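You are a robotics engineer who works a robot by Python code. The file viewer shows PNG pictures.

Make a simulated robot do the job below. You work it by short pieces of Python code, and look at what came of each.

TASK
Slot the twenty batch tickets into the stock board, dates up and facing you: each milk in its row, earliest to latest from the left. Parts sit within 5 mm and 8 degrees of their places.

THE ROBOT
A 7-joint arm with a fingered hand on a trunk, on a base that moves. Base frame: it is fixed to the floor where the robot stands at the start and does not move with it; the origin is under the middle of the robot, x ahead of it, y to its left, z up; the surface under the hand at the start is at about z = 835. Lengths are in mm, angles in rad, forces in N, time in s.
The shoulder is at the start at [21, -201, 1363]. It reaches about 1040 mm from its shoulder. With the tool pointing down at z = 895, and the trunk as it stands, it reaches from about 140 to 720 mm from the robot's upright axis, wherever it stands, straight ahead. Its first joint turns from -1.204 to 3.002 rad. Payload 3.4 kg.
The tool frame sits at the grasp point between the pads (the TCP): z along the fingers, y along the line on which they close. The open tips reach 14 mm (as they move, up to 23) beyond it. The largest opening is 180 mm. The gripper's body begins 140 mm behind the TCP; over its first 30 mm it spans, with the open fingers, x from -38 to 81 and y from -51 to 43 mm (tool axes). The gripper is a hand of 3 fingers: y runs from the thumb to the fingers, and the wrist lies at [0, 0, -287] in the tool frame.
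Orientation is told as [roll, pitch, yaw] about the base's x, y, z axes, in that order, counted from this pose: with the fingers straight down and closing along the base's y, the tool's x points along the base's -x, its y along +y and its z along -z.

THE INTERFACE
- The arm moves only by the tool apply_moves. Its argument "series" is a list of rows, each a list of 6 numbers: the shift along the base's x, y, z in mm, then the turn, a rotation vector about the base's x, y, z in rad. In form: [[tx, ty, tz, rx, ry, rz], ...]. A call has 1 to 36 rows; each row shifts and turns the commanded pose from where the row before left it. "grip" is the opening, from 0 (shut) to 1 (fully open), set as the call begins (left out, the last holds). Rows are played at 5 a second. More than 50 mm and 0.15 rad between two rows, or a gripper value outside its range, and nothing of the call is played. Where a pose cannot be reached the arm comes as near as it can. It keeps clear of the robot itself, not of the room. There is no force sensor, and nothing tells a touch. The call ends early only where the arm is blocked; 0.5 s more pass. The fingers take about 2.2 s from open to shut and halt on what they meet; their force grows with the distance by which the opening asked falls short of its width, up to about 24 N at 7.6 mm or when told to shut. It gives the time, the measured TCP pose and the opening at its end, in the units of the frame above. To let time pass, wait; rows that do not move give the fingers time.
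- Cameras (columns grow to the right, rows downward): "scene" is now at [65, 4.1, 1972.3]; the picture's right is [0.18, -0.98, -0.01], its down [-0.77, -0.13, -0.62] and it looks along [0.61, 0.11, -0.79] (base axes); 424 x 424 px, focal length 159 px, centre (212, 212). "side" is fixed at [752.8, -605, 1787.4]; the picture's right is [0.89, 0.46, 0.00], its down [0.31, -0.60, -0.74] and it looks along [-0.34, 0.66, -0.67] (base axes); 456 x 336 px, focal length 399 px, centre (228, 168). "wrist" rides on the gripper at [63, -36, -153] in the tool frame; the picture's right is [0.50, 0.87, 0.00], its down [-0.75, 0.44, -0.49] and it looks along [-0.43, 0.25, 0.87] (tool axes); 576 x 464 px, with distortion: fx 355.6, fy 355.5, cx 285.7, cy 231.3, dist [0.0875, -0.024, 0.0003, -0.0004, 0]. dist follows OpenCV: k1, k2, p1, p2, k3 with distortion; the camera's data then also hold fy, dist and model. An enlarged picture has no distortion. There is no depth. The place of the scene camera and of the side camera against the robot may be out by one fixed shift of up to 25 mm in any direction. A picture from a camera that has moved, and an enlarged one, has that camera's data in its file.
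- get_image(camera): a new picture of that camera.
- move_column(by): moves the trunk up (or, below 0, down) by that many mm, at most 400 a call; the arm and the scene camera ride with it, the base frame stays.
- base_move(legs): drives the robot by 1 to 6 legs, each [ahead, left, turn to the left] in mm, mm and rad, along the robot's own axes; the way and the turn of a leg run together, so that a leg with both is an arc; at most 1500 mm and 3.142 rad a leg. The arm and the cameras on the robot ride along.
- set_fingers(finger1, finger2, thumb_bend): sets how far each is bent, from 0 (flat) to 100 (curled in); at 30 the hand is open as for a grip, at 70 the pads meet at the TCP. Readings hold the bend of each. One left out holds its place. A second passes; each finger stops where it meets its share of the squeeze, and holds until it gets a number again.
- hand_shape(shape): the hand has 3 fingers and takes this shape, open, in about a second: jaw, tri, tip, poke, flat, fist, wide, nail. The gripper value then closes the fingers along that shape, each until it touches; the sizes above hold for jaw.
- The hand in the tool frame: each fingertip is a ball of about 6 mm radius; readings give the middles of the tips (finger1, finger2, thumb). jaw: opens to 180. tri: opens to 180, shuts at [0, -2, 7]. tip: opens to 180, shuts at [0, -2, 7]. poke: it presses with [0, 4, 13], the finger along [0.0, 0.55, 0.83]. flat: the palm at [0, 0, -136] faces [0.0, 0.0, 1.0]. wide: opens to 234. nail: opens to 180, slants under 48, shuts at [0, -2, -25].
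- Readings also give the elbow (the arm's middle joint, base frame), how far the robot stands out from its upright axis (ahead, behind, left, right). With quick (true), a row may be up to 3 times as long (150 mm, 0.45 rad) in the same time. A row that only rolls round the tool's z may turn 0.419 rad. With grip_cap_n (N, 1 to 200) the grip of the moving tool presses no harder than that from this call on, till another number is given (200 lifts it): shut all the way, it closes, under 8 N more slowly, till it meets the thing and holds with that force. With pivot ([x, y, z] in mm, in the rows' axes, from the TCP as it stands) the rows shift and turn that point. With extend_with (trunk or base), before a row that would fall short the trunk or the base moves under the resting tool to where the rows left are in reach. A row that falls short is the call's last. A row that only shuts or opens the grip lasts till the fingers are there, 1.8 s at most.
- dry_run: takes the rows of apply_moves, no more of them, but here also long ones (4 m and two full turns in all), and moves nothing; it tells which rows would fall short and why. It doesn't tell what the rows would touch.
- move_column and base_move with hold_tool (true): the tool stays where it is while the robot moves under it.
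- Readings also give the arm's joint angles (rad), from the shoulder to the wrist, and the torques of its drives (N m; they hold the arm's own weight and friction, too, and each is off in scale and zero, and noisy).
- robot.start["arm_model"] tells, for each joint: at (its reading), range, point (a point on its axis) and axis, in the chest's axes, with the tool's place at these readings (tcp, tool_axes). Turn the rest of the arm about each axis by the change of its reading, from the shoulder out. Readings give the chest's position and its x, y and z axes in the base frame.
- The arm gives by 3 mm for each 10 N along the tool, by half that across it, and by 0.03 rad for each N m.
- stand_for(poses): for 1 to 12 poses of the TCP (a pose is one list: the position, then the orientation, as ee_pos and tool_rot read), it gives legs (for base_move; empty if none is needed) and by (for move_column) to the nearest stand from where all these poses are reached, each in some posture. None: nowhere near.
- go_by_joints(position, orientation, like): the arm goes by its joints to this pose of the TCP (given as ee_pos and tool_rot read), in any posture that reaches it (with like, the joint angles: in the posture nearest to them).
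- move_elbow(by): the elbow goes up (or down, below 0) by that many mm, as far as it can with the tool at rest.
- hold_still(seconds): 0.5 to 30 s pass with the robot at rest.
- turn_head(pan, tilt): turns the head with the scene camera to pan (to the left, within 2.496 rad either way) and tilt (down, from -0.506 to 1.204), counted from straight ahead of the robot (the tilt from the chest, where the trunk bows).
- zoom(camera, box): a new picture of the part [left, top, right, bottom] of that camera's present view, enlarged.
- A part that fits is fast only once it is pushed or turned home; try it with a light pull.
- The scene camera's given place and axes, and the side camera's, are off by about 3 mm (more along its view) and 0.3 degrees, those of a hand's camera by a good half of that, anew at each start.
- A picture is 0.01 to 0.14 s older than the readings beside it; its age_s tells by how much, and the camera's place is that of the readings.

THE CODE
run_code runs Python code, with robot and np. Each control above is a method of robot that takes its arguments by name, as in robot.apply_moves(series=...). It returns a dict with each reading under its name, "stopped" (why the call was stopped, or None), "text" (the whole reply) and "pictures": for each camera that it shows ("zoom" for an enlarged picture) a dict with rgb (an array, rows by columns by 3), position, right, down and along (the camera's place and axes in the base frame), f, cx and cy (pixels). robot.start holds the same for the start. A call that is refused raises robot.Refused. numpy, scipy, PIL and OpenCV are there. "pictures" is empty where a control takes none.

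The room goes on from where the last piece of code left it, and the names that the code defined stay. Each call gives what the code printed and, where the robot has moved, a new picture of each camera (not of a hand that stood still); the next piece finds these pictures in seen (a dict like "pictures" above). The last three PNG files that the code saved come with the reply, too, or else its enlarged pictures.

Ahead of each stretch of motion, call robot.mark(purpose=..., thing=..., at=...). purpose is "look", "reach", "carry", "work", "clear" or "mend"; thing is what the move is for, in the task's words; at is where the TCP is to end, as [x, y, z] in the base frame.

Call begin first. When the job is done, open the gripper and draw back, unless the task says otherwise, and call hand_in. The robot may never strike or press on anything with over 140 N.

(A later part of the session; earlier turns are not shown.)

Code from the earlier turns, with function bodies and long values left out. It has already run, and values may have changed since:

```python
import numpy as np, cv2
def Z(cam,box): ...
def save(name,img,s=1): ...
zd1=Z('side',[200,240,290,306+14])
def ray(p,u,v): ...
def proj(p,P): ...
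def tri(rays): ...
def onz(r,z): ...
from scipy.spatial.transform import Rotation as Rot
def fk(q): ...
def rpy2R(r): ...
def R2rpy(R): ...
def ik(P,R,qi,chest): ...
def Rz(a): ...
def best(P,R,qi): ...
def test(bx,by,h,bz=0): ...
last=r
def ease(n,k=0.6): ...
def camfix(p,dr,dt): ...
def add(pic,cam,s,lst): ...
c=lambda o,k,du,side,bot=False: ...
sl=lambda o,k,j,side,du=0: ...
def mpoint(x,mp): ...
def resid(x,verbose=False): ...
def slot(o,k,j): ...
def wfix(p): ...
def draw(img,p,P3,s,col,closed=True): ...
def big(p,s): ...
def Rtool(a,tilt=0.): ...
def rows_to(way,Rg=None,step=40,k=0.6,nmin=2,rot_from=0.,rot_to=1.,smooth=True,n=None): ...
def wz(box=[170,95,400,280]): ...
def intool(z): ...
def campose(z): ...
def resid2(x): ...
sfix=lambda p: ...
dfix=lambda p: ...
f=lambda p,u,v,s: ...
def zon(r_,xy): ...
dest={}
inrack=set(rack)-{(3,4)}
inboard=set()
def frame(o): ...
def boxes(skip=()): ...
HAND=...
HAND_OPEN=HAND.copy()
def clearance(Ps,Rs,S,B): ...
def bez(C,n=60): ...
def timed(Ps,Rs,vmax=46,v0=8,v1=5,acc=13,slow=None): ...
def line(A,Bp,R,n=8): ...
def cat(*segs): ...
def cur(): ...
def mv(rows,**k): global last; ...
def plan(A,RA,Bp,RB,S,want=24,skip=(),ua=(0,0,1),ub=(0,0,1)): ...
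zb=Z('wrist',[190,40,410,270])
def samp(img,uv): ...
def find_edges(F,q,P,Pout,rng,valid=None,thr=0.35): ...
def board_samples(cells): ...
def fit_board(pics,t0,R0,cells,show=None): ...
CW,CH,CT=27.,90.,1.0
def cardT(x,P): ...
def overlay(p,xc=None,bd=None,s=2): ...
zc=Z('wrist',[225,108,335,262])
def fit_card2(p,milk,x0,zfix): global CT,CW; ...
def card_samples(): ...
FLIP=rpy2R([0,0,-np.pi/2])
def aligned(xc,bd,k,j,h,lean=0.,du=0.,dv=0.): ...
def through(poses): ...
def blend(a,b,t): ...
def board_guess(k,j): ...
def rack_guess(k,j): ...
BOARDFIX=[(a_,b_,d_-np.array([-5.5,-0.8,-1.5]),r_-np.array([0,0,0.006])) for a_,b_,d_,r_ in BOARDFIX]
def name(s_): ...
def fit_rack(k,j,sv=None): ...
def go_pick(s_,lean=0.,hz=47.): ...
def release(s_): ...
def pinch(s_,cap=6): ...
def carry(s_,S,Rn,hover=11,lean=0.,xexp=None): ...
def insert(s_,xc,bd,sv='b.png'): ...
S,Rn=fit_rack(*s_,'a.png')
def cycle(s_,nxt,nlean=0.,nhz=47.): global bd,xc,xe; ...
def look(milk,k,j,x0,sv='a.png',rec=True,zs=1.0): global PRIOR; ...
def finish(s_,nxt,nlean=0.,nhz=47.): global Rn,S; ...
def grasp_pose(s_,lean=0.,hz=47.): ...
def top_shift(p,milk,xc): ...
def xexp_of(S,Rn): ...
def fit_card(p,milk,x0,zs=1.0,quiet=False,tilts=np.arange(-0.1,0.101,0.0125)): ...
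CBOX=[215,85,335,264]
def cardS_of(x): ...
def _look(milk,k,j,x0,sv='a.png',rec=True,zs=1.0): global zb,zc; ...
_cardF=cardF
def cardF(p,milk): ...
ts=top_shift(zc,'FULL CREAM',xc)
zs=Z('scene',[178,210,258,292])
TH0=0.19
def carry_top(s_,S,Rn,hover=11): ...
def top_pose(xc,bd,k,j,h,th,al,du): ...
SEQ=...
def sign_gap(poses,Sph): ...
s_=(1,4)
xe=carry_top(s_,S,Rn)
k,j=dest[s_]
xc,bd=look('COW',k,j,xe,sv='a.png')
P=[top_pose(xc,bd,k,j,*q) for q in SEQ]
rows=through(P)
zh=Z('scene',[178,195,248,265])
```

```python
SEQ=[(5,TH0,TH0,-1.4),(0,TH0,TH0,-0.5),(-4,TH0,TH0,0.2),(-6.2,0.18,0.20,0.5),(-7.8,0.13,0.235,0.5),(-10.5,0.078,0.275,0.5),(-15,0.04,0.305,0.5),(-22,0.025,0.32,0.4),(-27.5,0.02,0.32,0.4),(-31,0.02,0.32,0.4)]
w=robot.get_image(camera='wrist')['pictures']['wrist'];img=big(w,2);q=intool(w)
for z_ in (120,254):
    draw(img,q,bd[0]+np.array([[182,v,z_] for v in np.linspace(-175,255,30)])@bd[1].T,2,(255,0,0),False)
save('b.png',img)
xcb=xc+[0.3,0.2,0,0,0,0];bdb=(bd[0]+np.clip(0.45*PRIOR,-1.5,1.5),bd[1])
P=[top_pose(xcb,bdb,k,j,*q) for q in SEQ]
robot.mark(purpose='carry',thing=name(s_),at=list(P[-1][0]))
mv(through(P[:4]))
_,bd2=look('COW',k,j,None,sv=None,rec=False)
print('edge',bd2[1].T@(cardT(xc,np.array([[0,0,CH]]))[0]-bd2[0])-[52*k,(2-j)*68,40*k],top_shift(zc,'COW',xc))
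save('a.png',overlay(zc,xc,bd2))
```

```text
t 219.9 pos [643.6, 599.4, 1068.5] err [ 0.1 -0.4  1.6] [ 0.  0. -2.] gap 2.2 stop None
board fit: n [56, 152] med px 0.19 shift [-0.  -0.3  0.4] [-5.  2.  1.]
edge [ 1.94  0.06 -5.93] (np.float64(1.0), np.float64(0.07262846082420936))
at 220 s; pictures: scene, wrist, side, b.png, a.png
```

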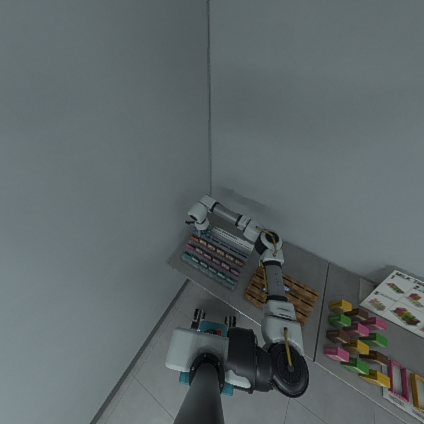

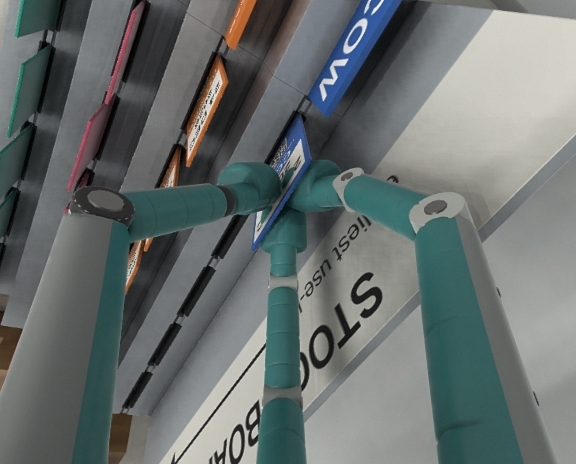

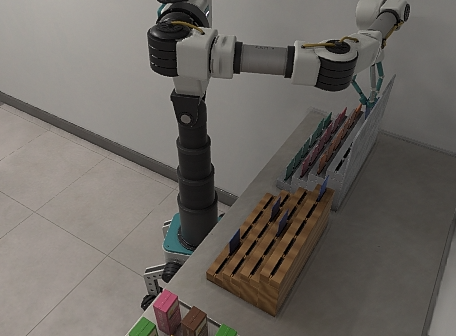

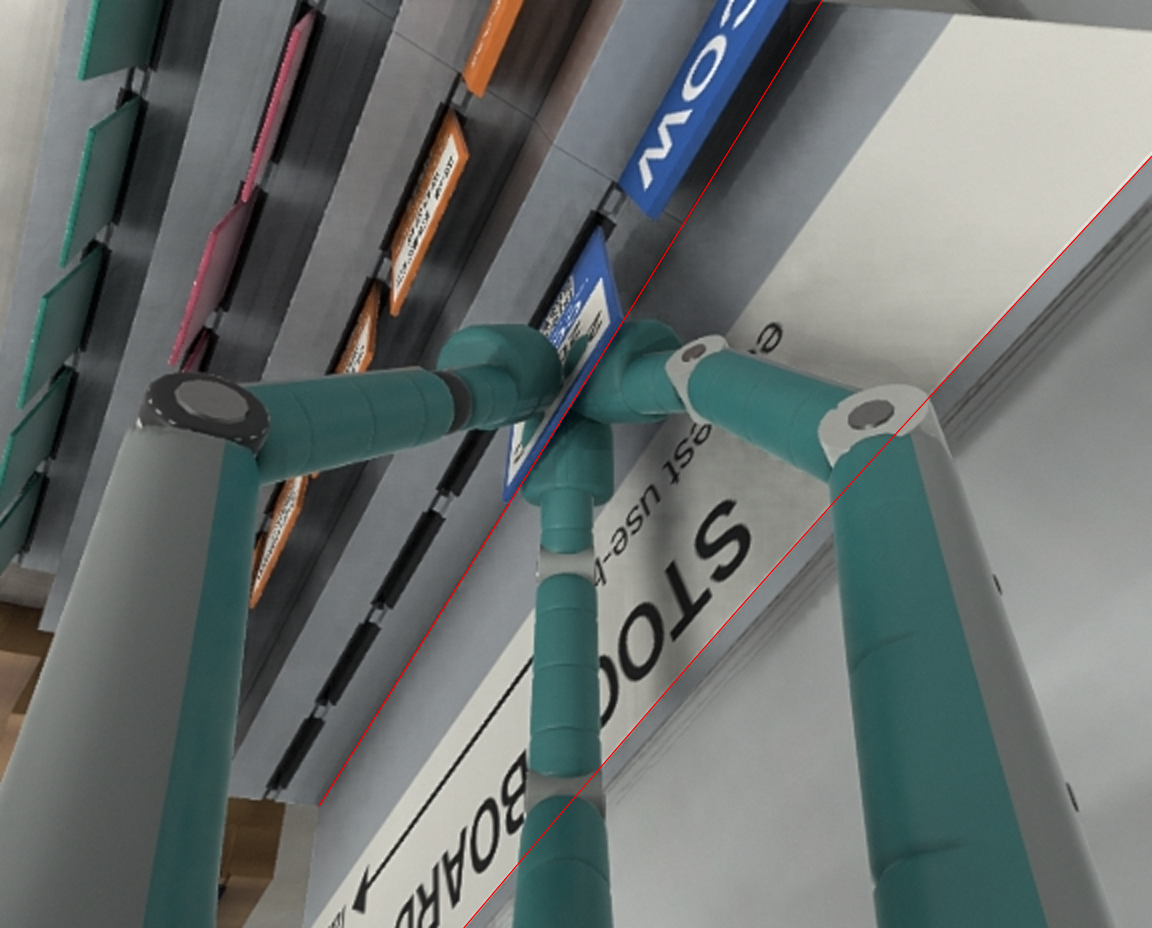

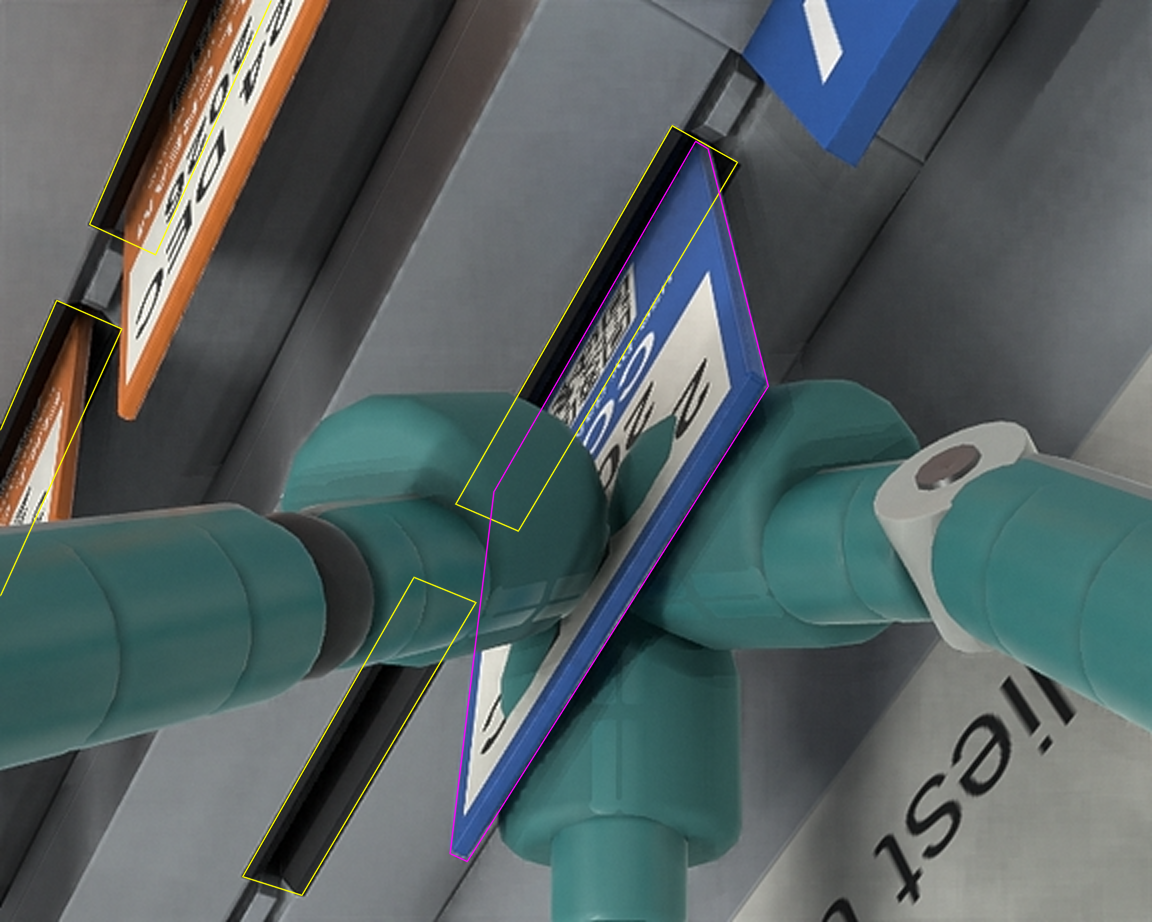

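```python
tR,RR=frame('R')
for nm,uv,l in [('back top',(936,456),[182,-174.8,0]),('back seam',(928,527),[182,-174.8,0]),('back bottom',(883,810),[182,-174.8,0]),('front top',(727,351),[130,-174.8,0]),('front seam',(722,424),[130,-174.8,0]),('r2 top',(521,346),[78,-174.8,0]),('r2 seam',(519,413),[78,-174.8,0])]:
    print(nm,zon(f(dfix(zd1),*uv,2.5),(tR+RR@l)[:2])[2]-tR[2])
zq=Z('side',[340,70,416,126]);save('b.png',zq['rgb'],2.5)
zq2=Z('wrist',[255,90,351,167]);save('a.png',zq2['rgb'],2)
```

```text
back top 121.50986034234859
back seam 93.05331689166712
back bottom -34.66988538176304
front top 119.95527459424943
front seam 90.73408845692677
r2 top 79.9007855898002
r2 seam 51.7302903073587
at 220 s; pictures: b.png, a.png
```

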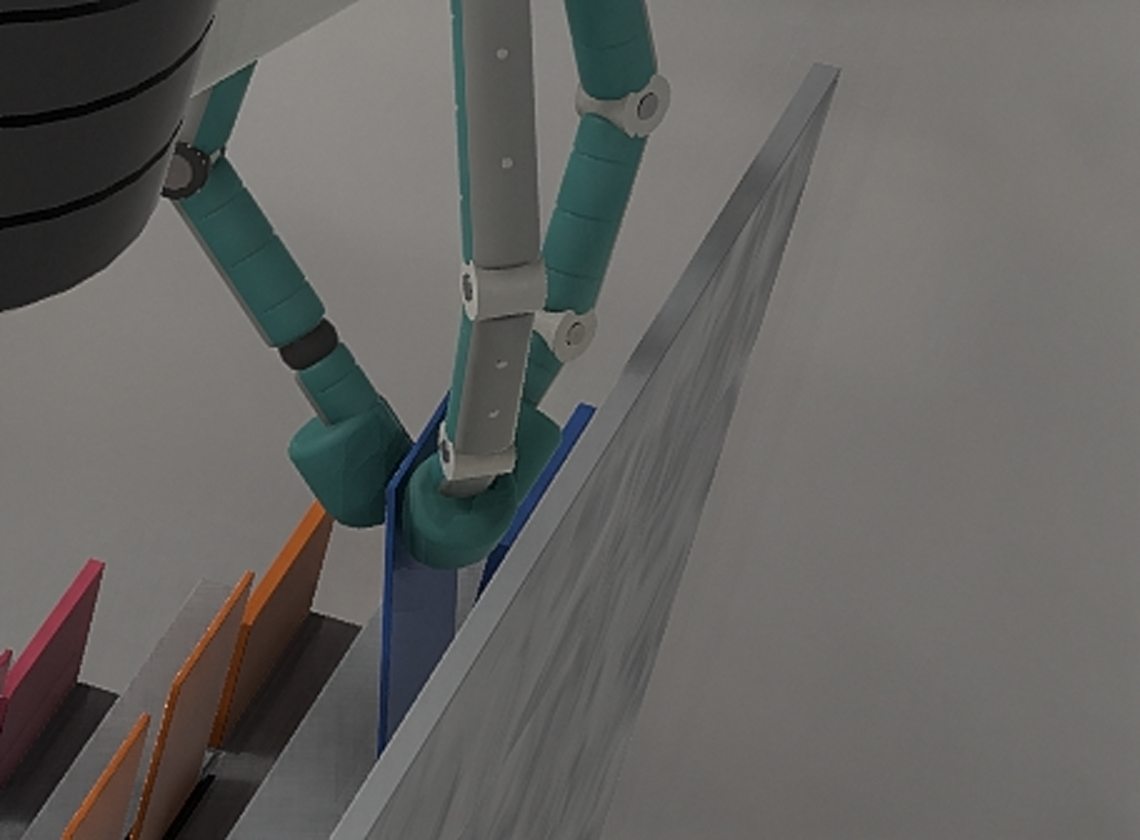

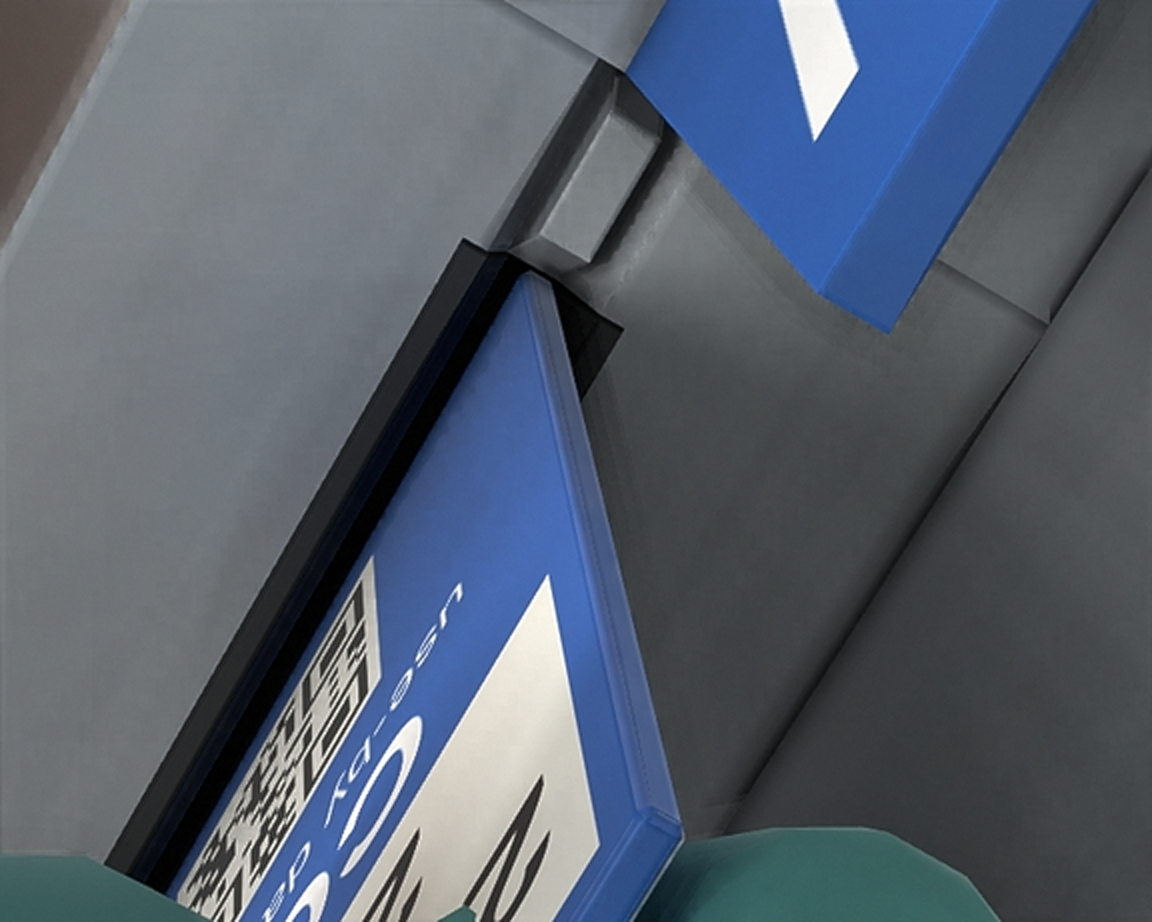

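```python
SEQ=[(4.5,TH0,TH0,-1.0),(-1,TH0,TH0,-0.1),(-5.5,TH0,TH0,0.6),(-8.7,0.175,0.20,0.8),(-10.5,0.13,0.235,0.7),(-13,0.078,0.275,0.6),(-17,0.04,0.305,0.5),(-23,0.025,0.32,0.4),(-28,0.02,0.32,0.4),(-31,0.02,0.32,0.4)]
def pivoted(xc,rel):
    "ticket's pose in the hand after it turned by rel about the pinch"
    g=cardT(xc,np.array([[0,0,7-xc[2]]]))[0];x=xc.copy();x[3]+=rel
    x[:3]+=g-cardT(x,np.array([[0,0,7-xc[2]]]))[0];return x
def check_top(s_,xc):
    k,j=dest[s_];_,bd2=look('COW',k,j,None,sv=None,rec=False);x2=pivoted(xc,0.30)
    e=bd2[1].T@(cardT(x2,np.array([[0,0,CH]]))[0]-bd2[0])-[52*k,(2-j)*68,40*k];ts=top_shift(zc,'COW',x2)
    print('inserted: edge',e.round(1),'outline',np.round(ts,2),last['fingertips']);return e,ts,overlay(zc,x2,bd2,1)
P=[top_pose(xcb,(bd2[0],bd2[1]),k,j,*q) for q in SEQ[3:]];print(np.array(through(P)).round(2))
mv(through(P));e,ts,im=check_top(s_,xc);save('a.png',im,2)
zq=Z('side',[340,70,416,126]);save('b.png',zq['rgb'],2)
```

```text
[[ 0.01 -0.52 -2.55  0.   -0.01 -0.  ]
 [ 3.03 -0.23 -1.22 -0.   -0.03 -0.  ]
 [ 3.54 -0.27 -2.03 -0.   -0.04 -0.  ]
 [ 2.58 -0.18 -3.8  -0.   -0.03 -0.  ]
 [ 0.96 -0.03 -5.95 -0.   -0.01 -0.  ]
 [ 0.41  0.   -4.99 -0.   -0.    0.  ]
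 [ 0.02  0.02 -3.    0.    0.    0.  ]]
t 221.9 pos [653.7, 599.0, 1044.0] err [-0.3  0.4  0.6] [ 5.  2. -1.] gap 2.5 stop None
board fit: n [46, 159] med px 0.21 shift [-0.8  0.9  0.7] [-5. -1. -2.]
inserted: edge [ -0.8   0.3 -30.7] outline [0.95 0.4 ] [[5.1, 3.8, 7.2], [-4.7, 2.0, 7.1], [0.5, -7.8, 5.7]]
at 222 s; pictures: scene, wrist, side, a.png, b.png
```

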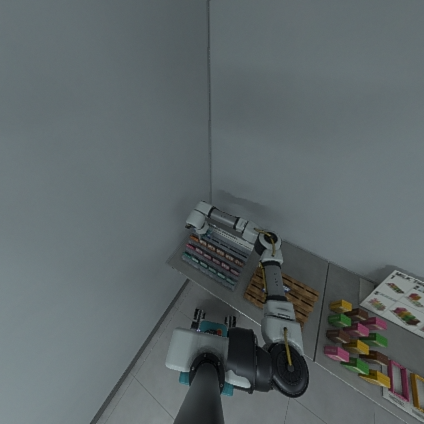

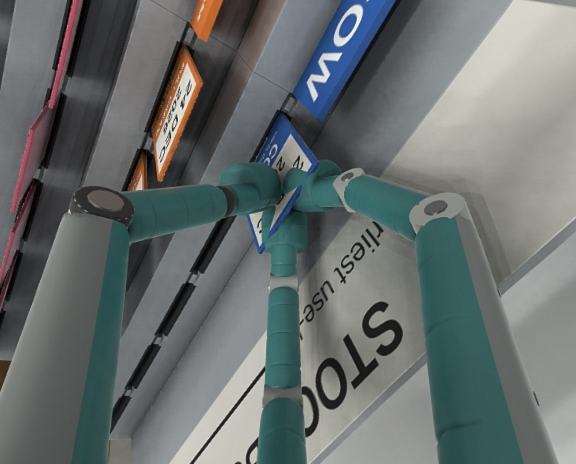

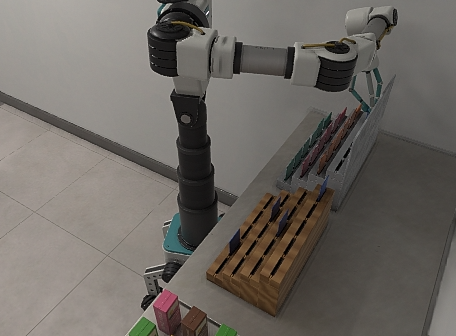

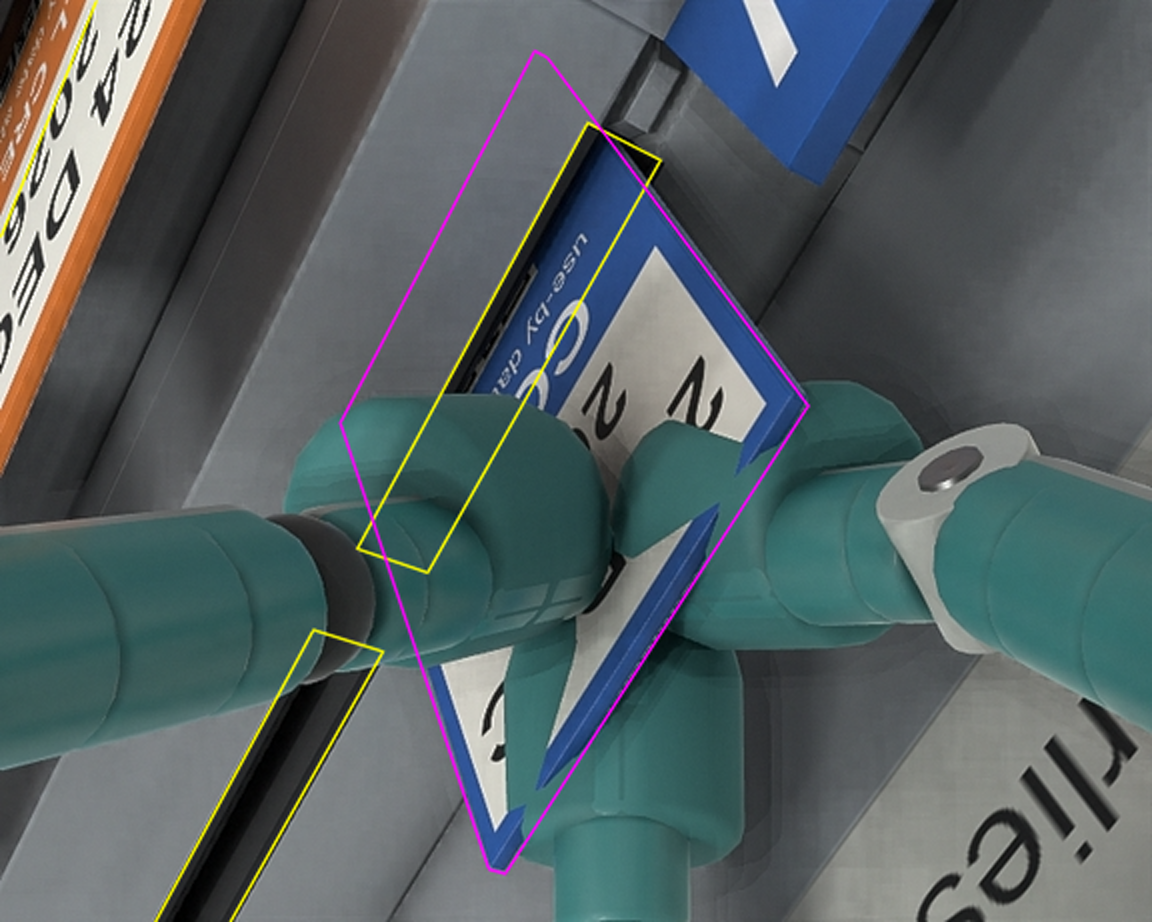

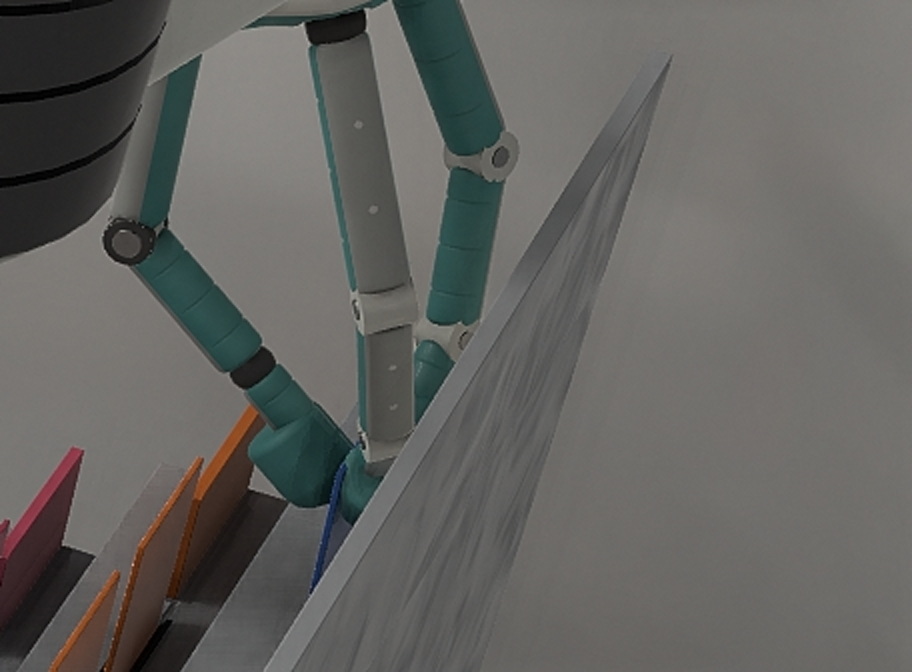

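```python
def release_top(s_):
    p,R=cur();Rb=board_guess(*dest[s_])[1];D=[[0,0,0],[0,0,0],[0,0,8],[-0.5,0,14],[-7,0,11],[-9,0,5]]
    robot.mark(purpose='clear',thing=name(s_),at=list(p+Rb@np.sum(D,0)))
    mv([list(Rb@d)+[0,0,0] for d in D],grip=0.10);inboard.add(dest[s_])
def go_pick_top(s_):
    G,Rg,Rb=grasp_pose(s_);p,R=cur();Bp=G+Rb@[3,0,32]
    seg=plan(p,R,Bp,Rg,HAND_OPEN,want=24,ua=Rb@[-0.75,-0.5,0.3])
    rows=timed(*cat(seg,line(Bp,G,Rg)),slow=[(-25,0,13)])
    robot.mark(purpose='reach',thing=name(s_),at=list(G))
    return mv(rows,grip=0.19)
release_top(s_);z1=Z('wrist',[170,60,380,270])
go_pick_top((3,0));S,Rn=fit_rack(3,0);z=Z('wrist',CBOX)
save('a.png',np.hstack([z1['rgb'],z['rgb'][::-1,::-1]]))
```

```text
t 224.2 pos [639.4, 598.9, 1082.2] err [ 1.8 -0.8  0.8] [ 5.  0. -2.] gap 19.8 stop None
plan len 493, shortfall 0.2, min clearance 16.1, top z 1162
t 227.9 pos [623.0, 177.1, 1042.8] err [-0.8 -1.6 -0.6] [ 4. -0. -2.] gap 35.3 stop None
rack fit: n [73, 238] med px 0.25 shift [ 2.4 -0.6 -2.2] [-0. -0.  1.] slot in tool [ 2.4 -3.6 51.8]
at 228 s; pictures: scene, wrist, side, a.png
```

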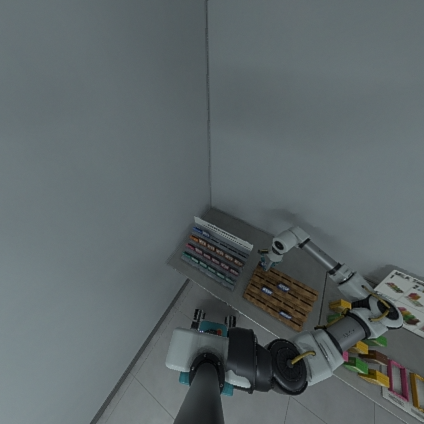

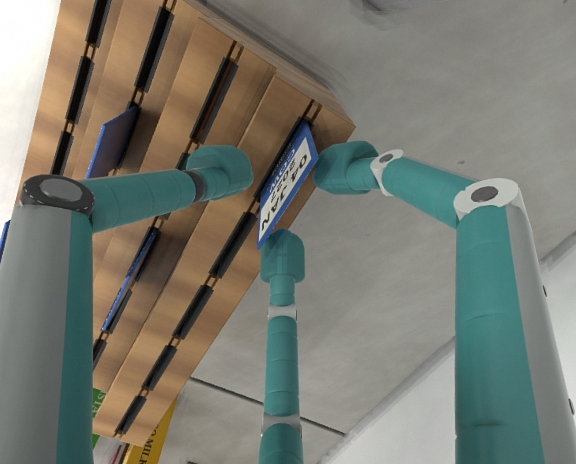

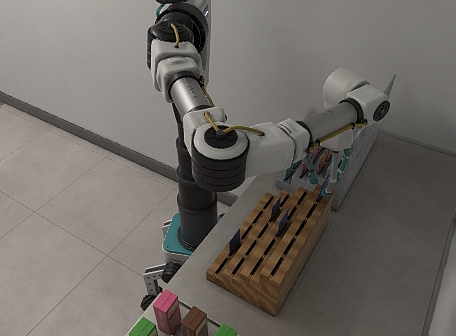

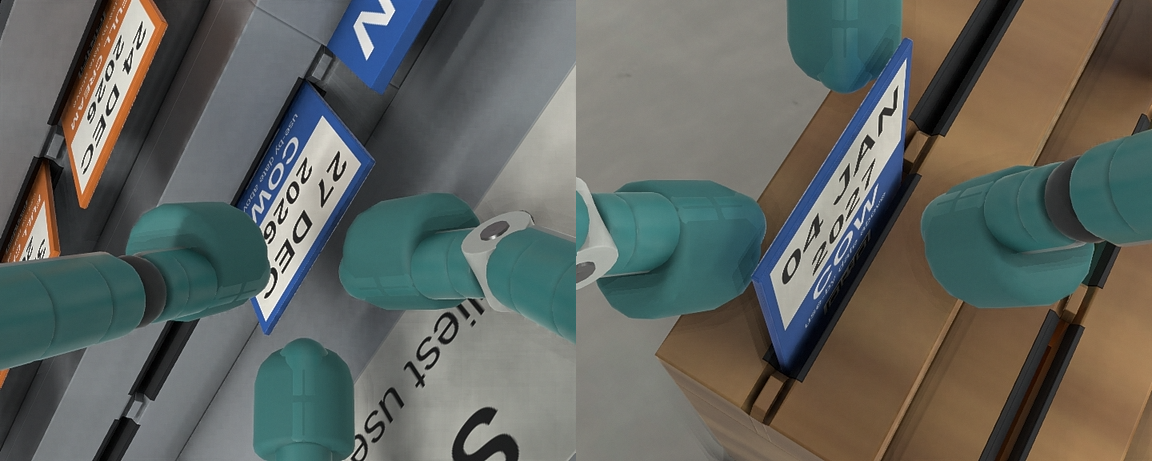

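```python
def finish_top(s_,nxt):
    global S,Rn
    k,j=dest[s_];im1=overlay(zc,xc,bd,1)
    xcb=xc+[0.3,0.2,0,0,0,0];bdb=(bd[0]+np.clip(0.45*PRIOR,-1.5,1.5),bd[1])
    P=[top_pose(xcb,bdb,k,j,*q) for q in SEQ];g=sign_gap(P,HAND);print('sign gap',g.min().round(1));assert g.min()>5
    robot.mark(purpose='carry',thing=name(s_),at=list(P[-1][0]))
    mv(through(P));e,ts,im2=check_top(s_,xc);save('a.png',im2,2)
    assert e[2]<-27 and ts[0]>0.7 and ts[1]<1.5
    release_top(s_);ims=[im1,im2,Z('wrist',[170,60,380,270])['rgb']]
    if nxt is not None:
        go_pick_top(nxt);S,Rn=fit_rack(*nxt);ims.append(Z('wrist',CBOX)['rgb'][::-1,::-1])
    save('a.png',np.hstack([i[:,100:460] for i in ims]))
def cycle_top(s_,nxt):
    global xc,bd,xe
    assert abs(S[0])<5 and -7<S[1]<2.5 and 50<S[2]<58
    pinch(s_);xe=carry_top(s_,S,Rn);k,j=dest[s_]
    xc,bd=look('COW',k,j,xe,sv='a.png')
    e=bd[1].T@(cardT(xc,np.array([[0,0,CH]]))[0]-bd[0])-[52*k,(2-j)*68,40*k];ts=top_shift(zc,'COW',xc)
    assert abs(e[0]+2.5)<6 and abs(e[1])<5 and 6<e[2]<16 and np.abs(xc[3:]).max()<0.08 and ts[1]<0.6 and ts[0]>0.8
    finish_top(s_,nxt)
cycle_top((3,0),(1,1))
```

```text
t 229.8 pos [623.2, 177.2, 1043.0] err [-0.6 -1.5 -0.4] [ 4. -0. -2.] gap 2.0 stop None
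tips [[4.4, 4.1, 6.8], [-4.8, 3.0, 6.5], [0.4, -7.2, 7.3]]
plan len 395, shortfall 0.1, min clearance 12.3, top z 1128
t 233.4 pos [638.5, 530.6, 1084.2] err [4.1 0.7 1.5] [ 2. -0. -6.] gap 2.8 stop None
tips [[5.0, 2.4, 5.7], [-5.0, 3.6, 7.3], [0.4, -7.2, 7.3]]
board fit: n [85, 152] med px 0.22 shift [-1.5 -3.3  1. ] [-2.  2. -3.]
card fit: score 0.70 n [14, 16, 20, 12] med px 0.13 [ 2.8 -3.4 -7.7] [-23. -37.  13.]
lower edge from slot (depth,left,up) [ 2.2 -1.  12.7] turn deg [ -2.1 -12.1  -1.1]
sign gap 8.2
t 235.8 pos [648.4, 526.6, 1042.9] err [ 1.2 -0.8  1.6] [ 1. -4. -1.] gap 2.1 stop None
board fit: n [58, 151] med px 0.20 shift [ 0.1 -0.5  1.2] [ 4. -1.  2.]
inserted: edge [ -1.  -1. -30.] outline [0.98 0.7 ] [[5.4, 3.3, 6.8], [-4.4, 4.4, 7.5], [0.4, -7.2, 7.3]]
t 238.5 pos [632.0, 528.3, 1080.2] err [ 1.2 -0.2  0.9] [-1. -4. -0.] gap 18.1 stop None
plan len 451, shortfall -0.1, min clearance 10.4, top z 1082
t 242.0 pos [514.5, 121.4, 964.9] err [-0.   0.7  1.6] [-1.  2. -0.] gap 34.4 stop None
rack fit: n [109, 324] med px 0.26 shift [-0.9 -0.7 -0.3] [-2.  3.  2.] slot in tool [-0.9 -3.7 53.7]
at 242 s; pictures: scene, wrist, side, a.png
```

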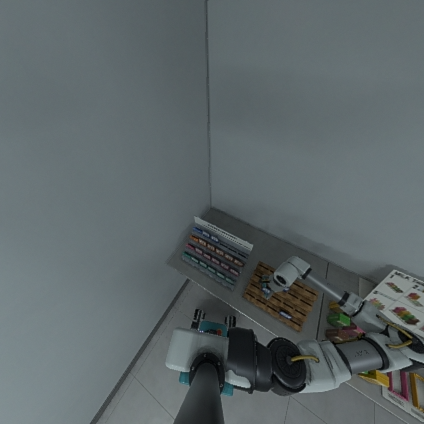

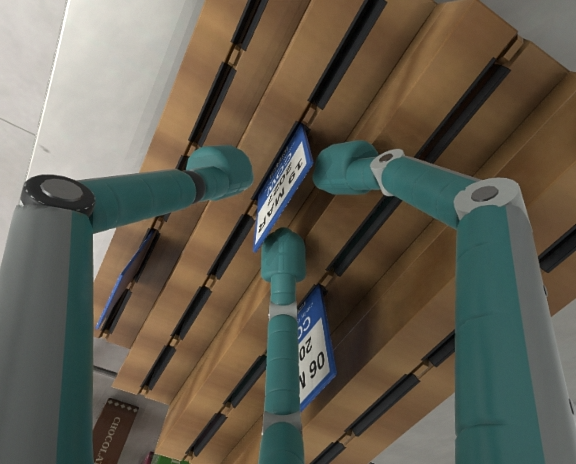

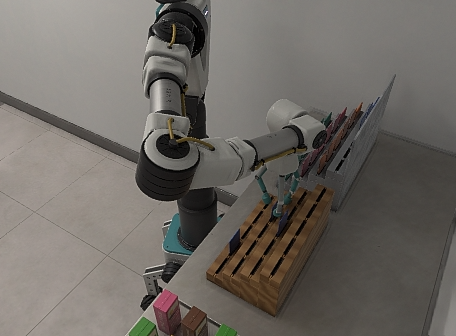

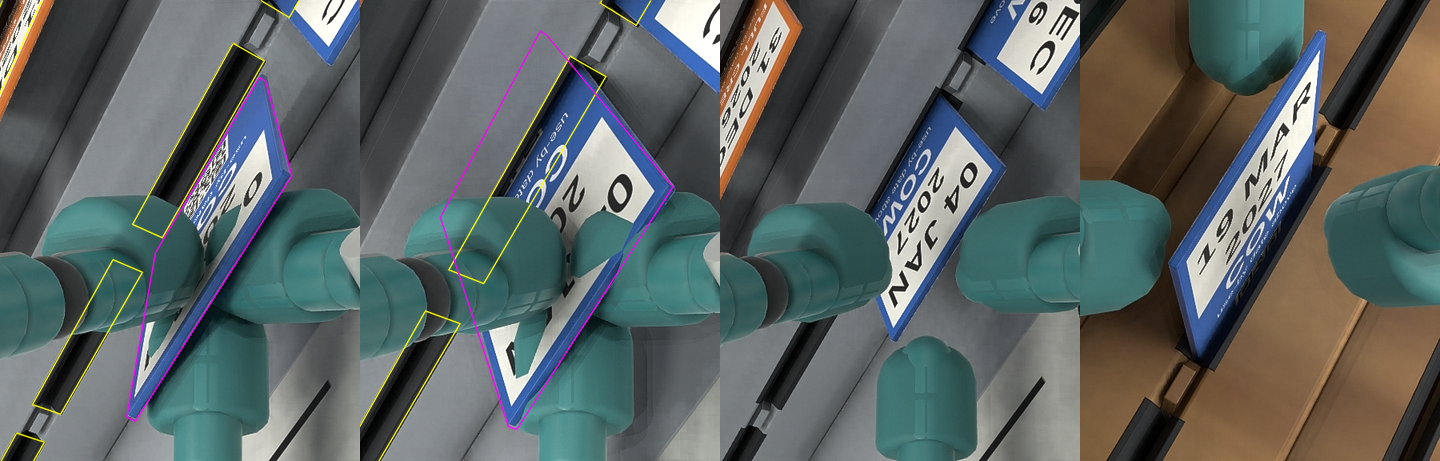

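```python
cycle_top((1,1),(0,3))
```

```text
t 243.7 pos [514.5, 121.2, 964.5] err [-0.   0.5  1.2] [ 1.  1. -0.] gap 4.5 stop None
tips [[5.3, 3.6, 8.8], [-7.1, 5.4, 7.3], [-0.8, -9.0, 7.2]]
plan len 431, shortfall 0.0, min clearance 11.7, top z 1130
t 247.4 pos [628.9, 464.7, 1088.2] err [ 0.9 -0.5  4. ] [ 3.  2. -7.] gap 4.7 stop None
tips [[4.3, 3.9, 7.1], [-5.0, 3.3, 5.8], [-0.3, -8.2, 5.4]]
board fit: n [88, 136] med px 0.18 shift [-0.8  0.6  3.4] [-1. -3. -3.]
card fit: score 0.64 n [14, 16, 20, 12] med px 0.30 [-0.4 -4.  -3. ] [ -1.   9. -26.]
lower edge from slot (depth,left,up) [-4.2  1.6 11.2] turn deg [  0.5 -10.8   1.5]
sign gap 5.9
t 249.7 pos [643.4, 463.9, 1047.2] err [-0.8  0.7  2.2] [ 6.  1. -3.] gap 5.0 stop None
board fit: n [54, 120] med px 0.23 shift [-0.7  0.6  1.6] [-5. -0. -3.]
inserted: edge [ -0.3   0.3 -31.1] outline [0.8  1.29] [[4.3, 3.9, 7.1], [-5.2, 4.0, 7.0], [-0.4, -7.0, 5.8]]
t 252.2 pos [625.5, 462.2, 1082.6] err [-2.2 -2.1 -0.4] [ 5.  1. -3.] gap 19.6 stop None
plan len 539, shortfall -0.0, min clearance 13.6, top z 1086
t 256.9 pos [451.1, -10.4, 924.3] err [-0.4 -0.5  0.9] [ 0.  0. -3.] gap 35.4 stop None
rack fit: n [65, 151] med px 0.24 shift [-0.3 -0.1  0.5] [3. 0. 1.] slot in tool [-0.3 -3.1 54.5]
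at 257 s; pictures: scene, wrist, side, a.png
```

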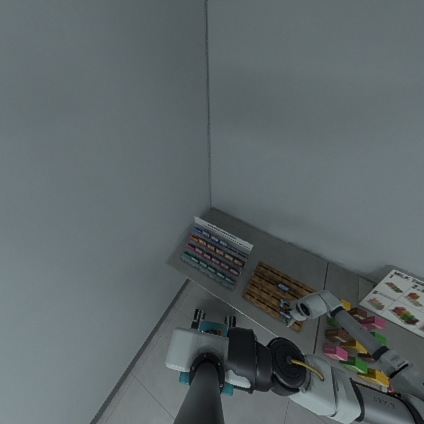

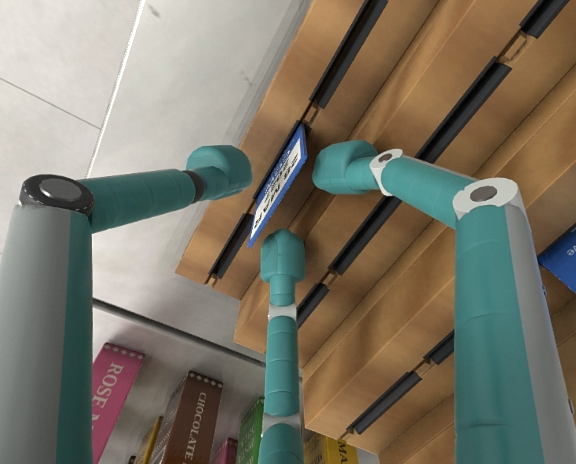

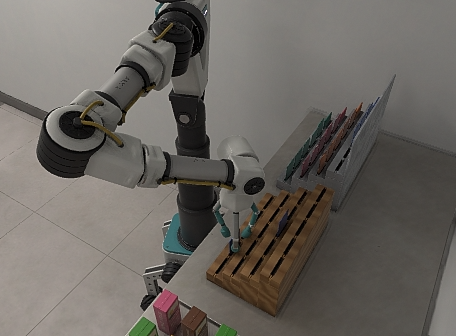

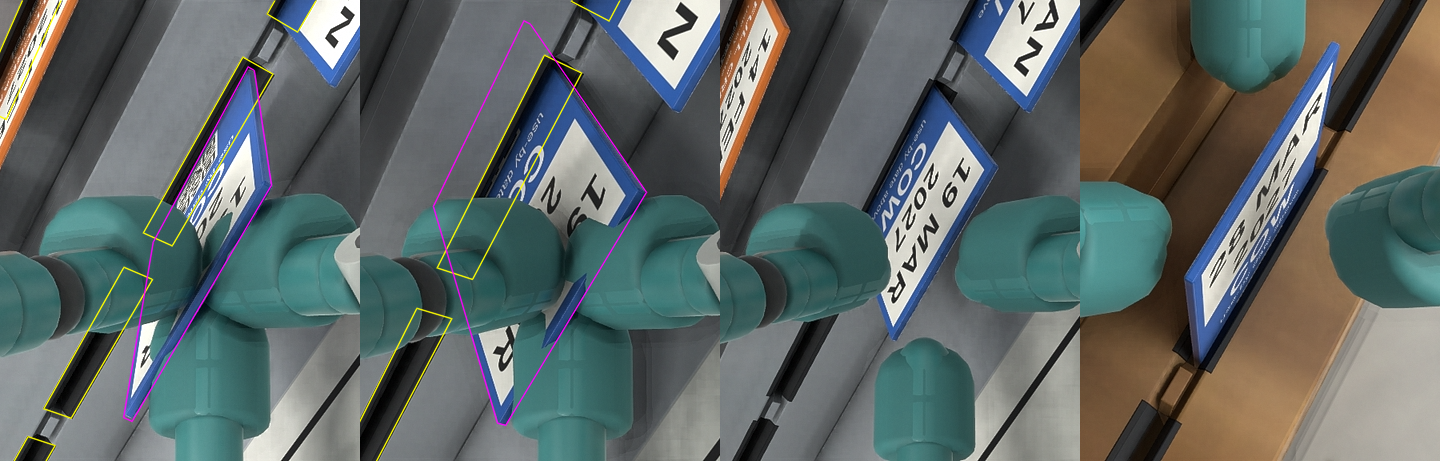

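```python
def pinch(s_,cap=6):
    robot.mark(purpose='reach',thing=name(s_),at=list(cur()[0]))
    mv([[0]*6],grip=0,grip_cap_n=cap);t=np.array(last['fingertips']);print('tips',last['fingertips'])
    if t[:2,1].mean()-t[2,1]>11.8:
        mv([[0]*6]*2);print('tips',last['fingertips'])
cycle_top((0,3),(2,2))
```

```text
t 258.8 pos [451.0, -9.9, 924.3] err [-0.5  0.   0.9] [ 0.  0. -3.] gap 2.1 stop None
tips [[8.6, 5.3, 7.4], [-4.7, 4.3, 7.6], [0.3, -9.6, 8.3]]
t 259.4 pos [451.0, -9.9, 924.1] err [-0.5  0.   0.7] [ 0.  0. -3.] gap 2.6 stop None
tips [[5.1, 4.0, 7.7], [-4.0, 4.0, 7.0], [-0.1, -6.8, 7.0]]
plan len 512, shortfall 0.1, min clearance 11.1, top z 1129
t 264.0 pos [620.6, 396.0, 1084.9] err [-1.7 -0.5  0.5] [ 3.  3. -5.] gap 1.6 stop None
tips [[6.0, 2.7, 7.2], [-3.9, 1.5, 7.5], [0.9, -8.4, 7.7]]
board fit: n [83, 108] med px 0.21 shift [0.2 1.5 0. ] [-3.  1. -3.]
card fit: score 0.68 n [14, 16, 20, 12] med px 0.14 [-0.4 -3.8 -4.9] [-48. -21.  29.]
lower edge from slot (depth,left,up) [-1.2 -2.1 11.2] turn deg [ -1.1 -13.6  -1.9]
sign gap 4.3
Traceback (most recent call last):
  File "code64", line 7, in <module>
    cycle_top((0,3),(2,2))
    ~~~~~~~~~^^^^^^^^^^^^^
  File "code62", line 21, in cycle_top
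    finish_top(s_,nxt)
    ~~~~~~~~~~^^^^^^^^
  File "code62", line 6, in finish_top
    P=[top_pose(xcb,bdb,k,j,*q) for q in SEQ];g=sign_gap(P,HAND);print('sign gap',g.min().round(1));assert g.min()>5
                                                                                                           ^^^^^^^^^
AssertionError
at 264 s; pictures: scene, wrist, side, a.png
```

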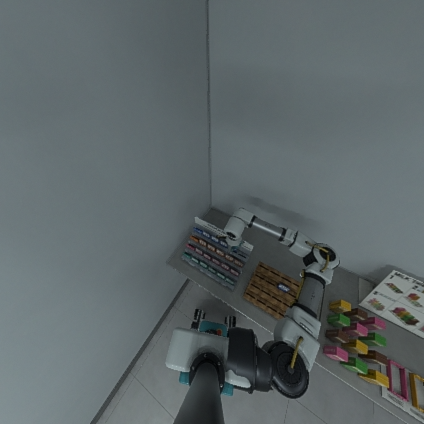

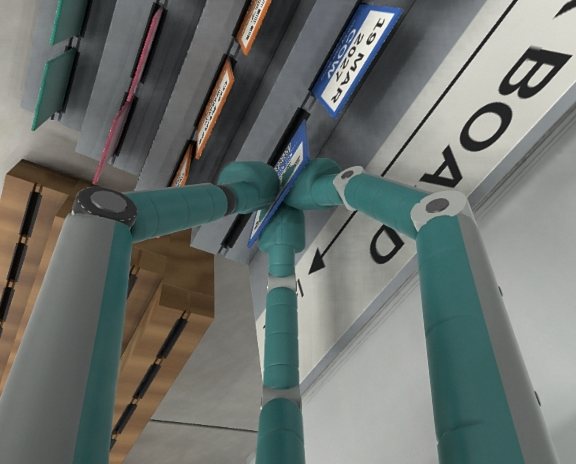

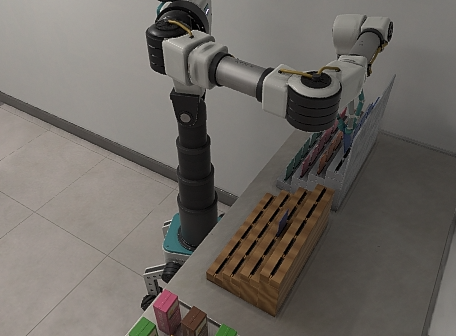

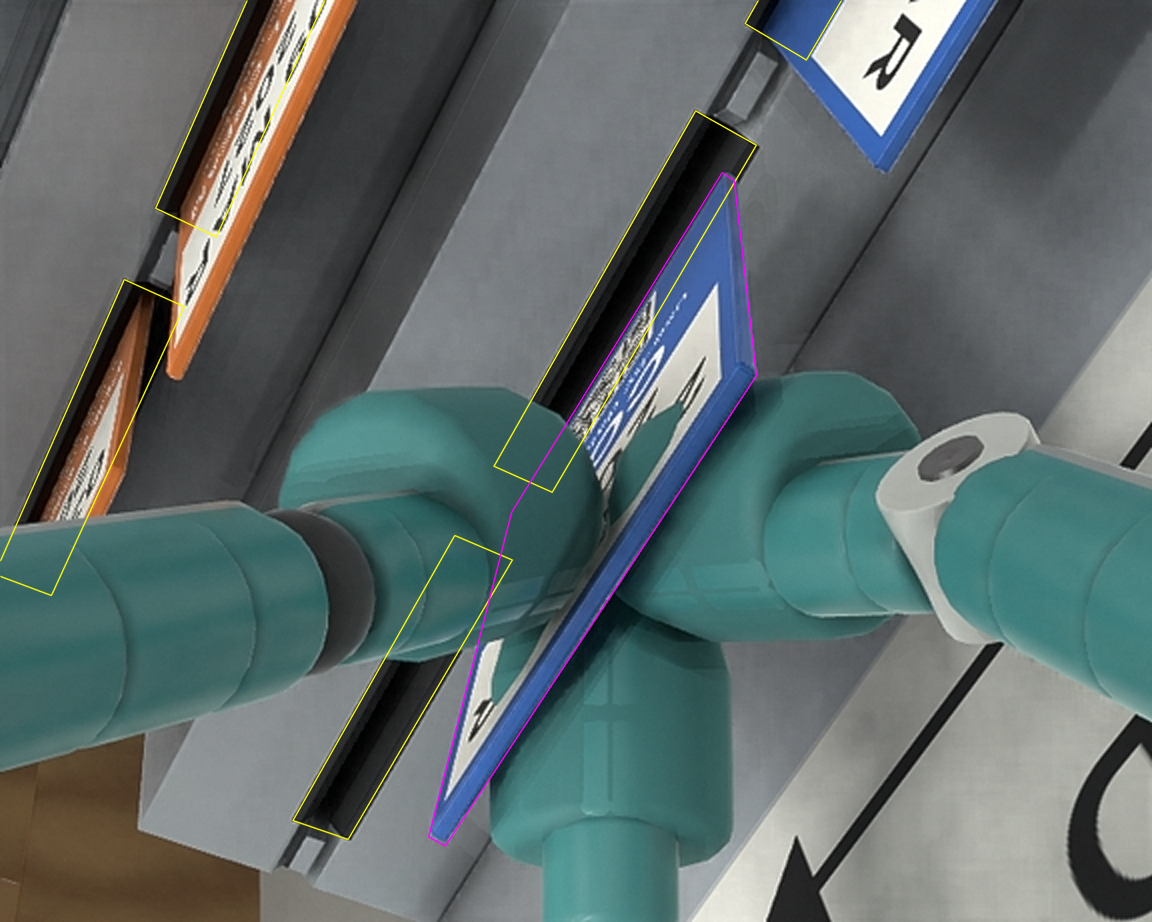

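```python
def check_top(s_,xc):
    k,j=dest[s_];_,bd2=look('COW',k,j,None,sv=None,rec=False);x2=pivoted(xc,0.30+max(0,-xc[3]))
    e=bd2[1].T@(cardT(x2,np.array([[0,0,CH]]))[0]-bd2[0])-[52*k,(2-j)*68,40*k];ts=top_shift(zc,'COW',x2)
    print('inserted: edge',e.round(1),'outline',np.round(ts,2),last['fingertips']);return e,ts,overlay(zc,x2,bd2,1)
def finish_top(s_,nxt):
    global S,Rn
    k,j=dest[s_];im1=overlay(zc,xc,bd,1);ex=max(0,-xc[3])
    xcb=xc+[0.3,0.2,0,0,0,0];bdb=(bd[0]+np.clip(0.45*PRIOR,-1.5,1.5),bd[1])
    P=[top_pose(xcb,bdb,k,j,h,th,al+ex*(al-TH0)/(0.32-TH0),du) for h,th,al,du in SEQ];g=sign_gap(P,HAND);print('sign gap',g.round(1));assert g.min()>5
    robot.mark(purpose='carry',thing=name(s_),at=list(P[-1][0]))
    mv(through(P));e,ts,im2=check_top(s_,xc);save('a.png',im2,2)
    assert e[2]<-27 and ts[0]>0.7 and ts[1]<1.5
    release_top(s_);ims=[im1,im2,Z('wrist',[170,60,380,270])['rgb']]
    if nxt is not None:
        go_pick_top(nxt);S,Rn=fit_rack(*nxt);ims.append(Z('wrist',CBOX)['rgb'][::-1,::-1])
    save('a.png',np.hstack([i[:,100:460] for i in ims]))
finish_top((0,3),(2,2))
```

```text
sign gap [14.4 13.5 12.6 11.2 10.5  8.3  6.1  5.2  4.8  4.8]
Traceback (most recent call last):
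  File "code65", line 18, in <module>
    finish_top((0,3),(2,2))
    ~~~~~~~~~~^^^^^^^^^^^^^
  File "code65", line 10, in finish_top
    P=[top_pose(xcb,bdb,k,j,h,th,al+ex*(al-TH0)/(0.32-TH0),du) for h,th,al,du in SEQ];g=sign_gap(P,HAND);print('sign gap',g.round(1));assert g.min()>5
                                                                                                                                             ^^^^^^^^^
AssertionError
at 264 s; pictures: none, as the robot has not moved
```

```python
def sign_gap(poses,Sph):
    p,R=cur();t=p+R@bd[0];Rb=R@bd[1]
    return np.array([(182-((P+Sph[:,:3]@Rq.T-t)@Rb)[:,0]-Sph[:,3])[((P+Sph[:,:3]@Rq.T-t)@Rb)[:,2]-Sph[:,3]<256].min() for P,Rq in poses])
finish_top((0,3),(2,2))
```

```text
sign gap [14.2 13.3 12.6  9.   9.4  8.1  5.7  4.9  4.5  4.5]
Traceback (most recent call last):
  File "code66", line 5, in <module>
    finish_top((0,3),(2,2))
    ~~~~~~~~~~^^^^^^^^^^^^^
  File "code65", line 10, in finish_top
    P=[top_pose(xcb,bdb,k,j,h,th,al+ex*(al-TH0)/(0.32-TH0),du) for h,th,al,du in SEQ];g=sign_gap(P,HAND);print('sign gap',g.round(1));assert g.min()>5
                                                                                                                                             ^^^^^^^^^
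AssertionError
at 264 s; pictures: none, as the robot has not moved
```

```python
def release_top(s_):
    p,R=cur();Rb=board_guess(*dest[s_])[1];D=[[-1.2,0,0],[-0.3,0,0],[0,0,8],[0,0,14],[-6,0,11],[-9,0,5]]
    robot.mark(purpose='clear',thing=name(s_),at=list(p+Rb@np.sum(D,0)))
    mv([list(Rb@d)+[0,0,0] for d in D],grip=0.095);inboard.add(dest[s_])
def finish_top(s_,nxt):
    global S,Rn
    k,j=dest[s_];im1=overlay(zc,xc,bd,1);ex=max(0,-xc[3])
    xcb=xc+[0.3,0.2,0,0,0,0];bdb=(bd[0]+np.clip(0.45*PRIOR,-1.5,1.5),bd[1])
    P=[top_pose(xcb,bdb,k,j,h,th,al+ex*(al-TH0)/(0.32-TH0),du) for h,th,al,du in SEQ];g=sign_gap(P,HAND);print('sign gap',g.round(1));assert g.min()>3
    robot.mark(purpose='carry',thing=name(s_),at=list(P[-1][0]))
    mv(through(P));e,ts,im2=check_top(s_,xc);save('a.png',im2,2)
    assert e[2]<-27 and ts[0]>0.7 and ts[1]<1.5
    release_top(s_);ims=[im1,im2,Z('wrist',[170,60,380,270])['rgb']]
    if nxt is not None:
        go_pick_top(nxt);S,Rn=fit_rack(*nxt);ims.append(Z('wrist',CBOX)['rgb'][::-1,::-1])
    save('a.png',np.hstack([i[:,100:460] for i in ims]))
finish_top((0,3),(2,2))
```

```text
sign gap [14.2 13.3 12.6  9.   9.4  8.1  5.7  4.9  4.5  4.5]
t 266.4 pos [638.5, 396.1, 1046.5] err [-0.4  0.8  2. ] [ 1.  6. -5.] gap 5.3 stop None
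board fit: n [55, 93] med px 0.23 shift [0.3 0.1 2.3] [-5.  1. -2.]
inserted: edge [ -0.1  -1.1 -29.1] outline [0.9  0.74] [[6.4, 3.1, 5.1], [-4.1, 1.3, 5.2], [0.4, -7.9, 6.7]]
t 268.2 pos [623.0, 396.7, 1082.6] err [0.6 0.4 0.1] [ 4.  2. -2.] gap 16.0 stop None
plan len 375, shortfall -0.5, min clearance 12.1, top z 1087
t 271.3 pos [560.3, 49.7, 1004.5] err [-0.2  1.3  1.4] [ 0. -0. -2.] gap 33.3 stop None
rack fit: n [112, 281] med px 0.26 shift [-1.6 -0.8  0.8] [ 3. -0. -0.] slot in tool [-1.6 -3.8 54.8]
at 271 s; pictures: scene, wrist, side, a.png
```

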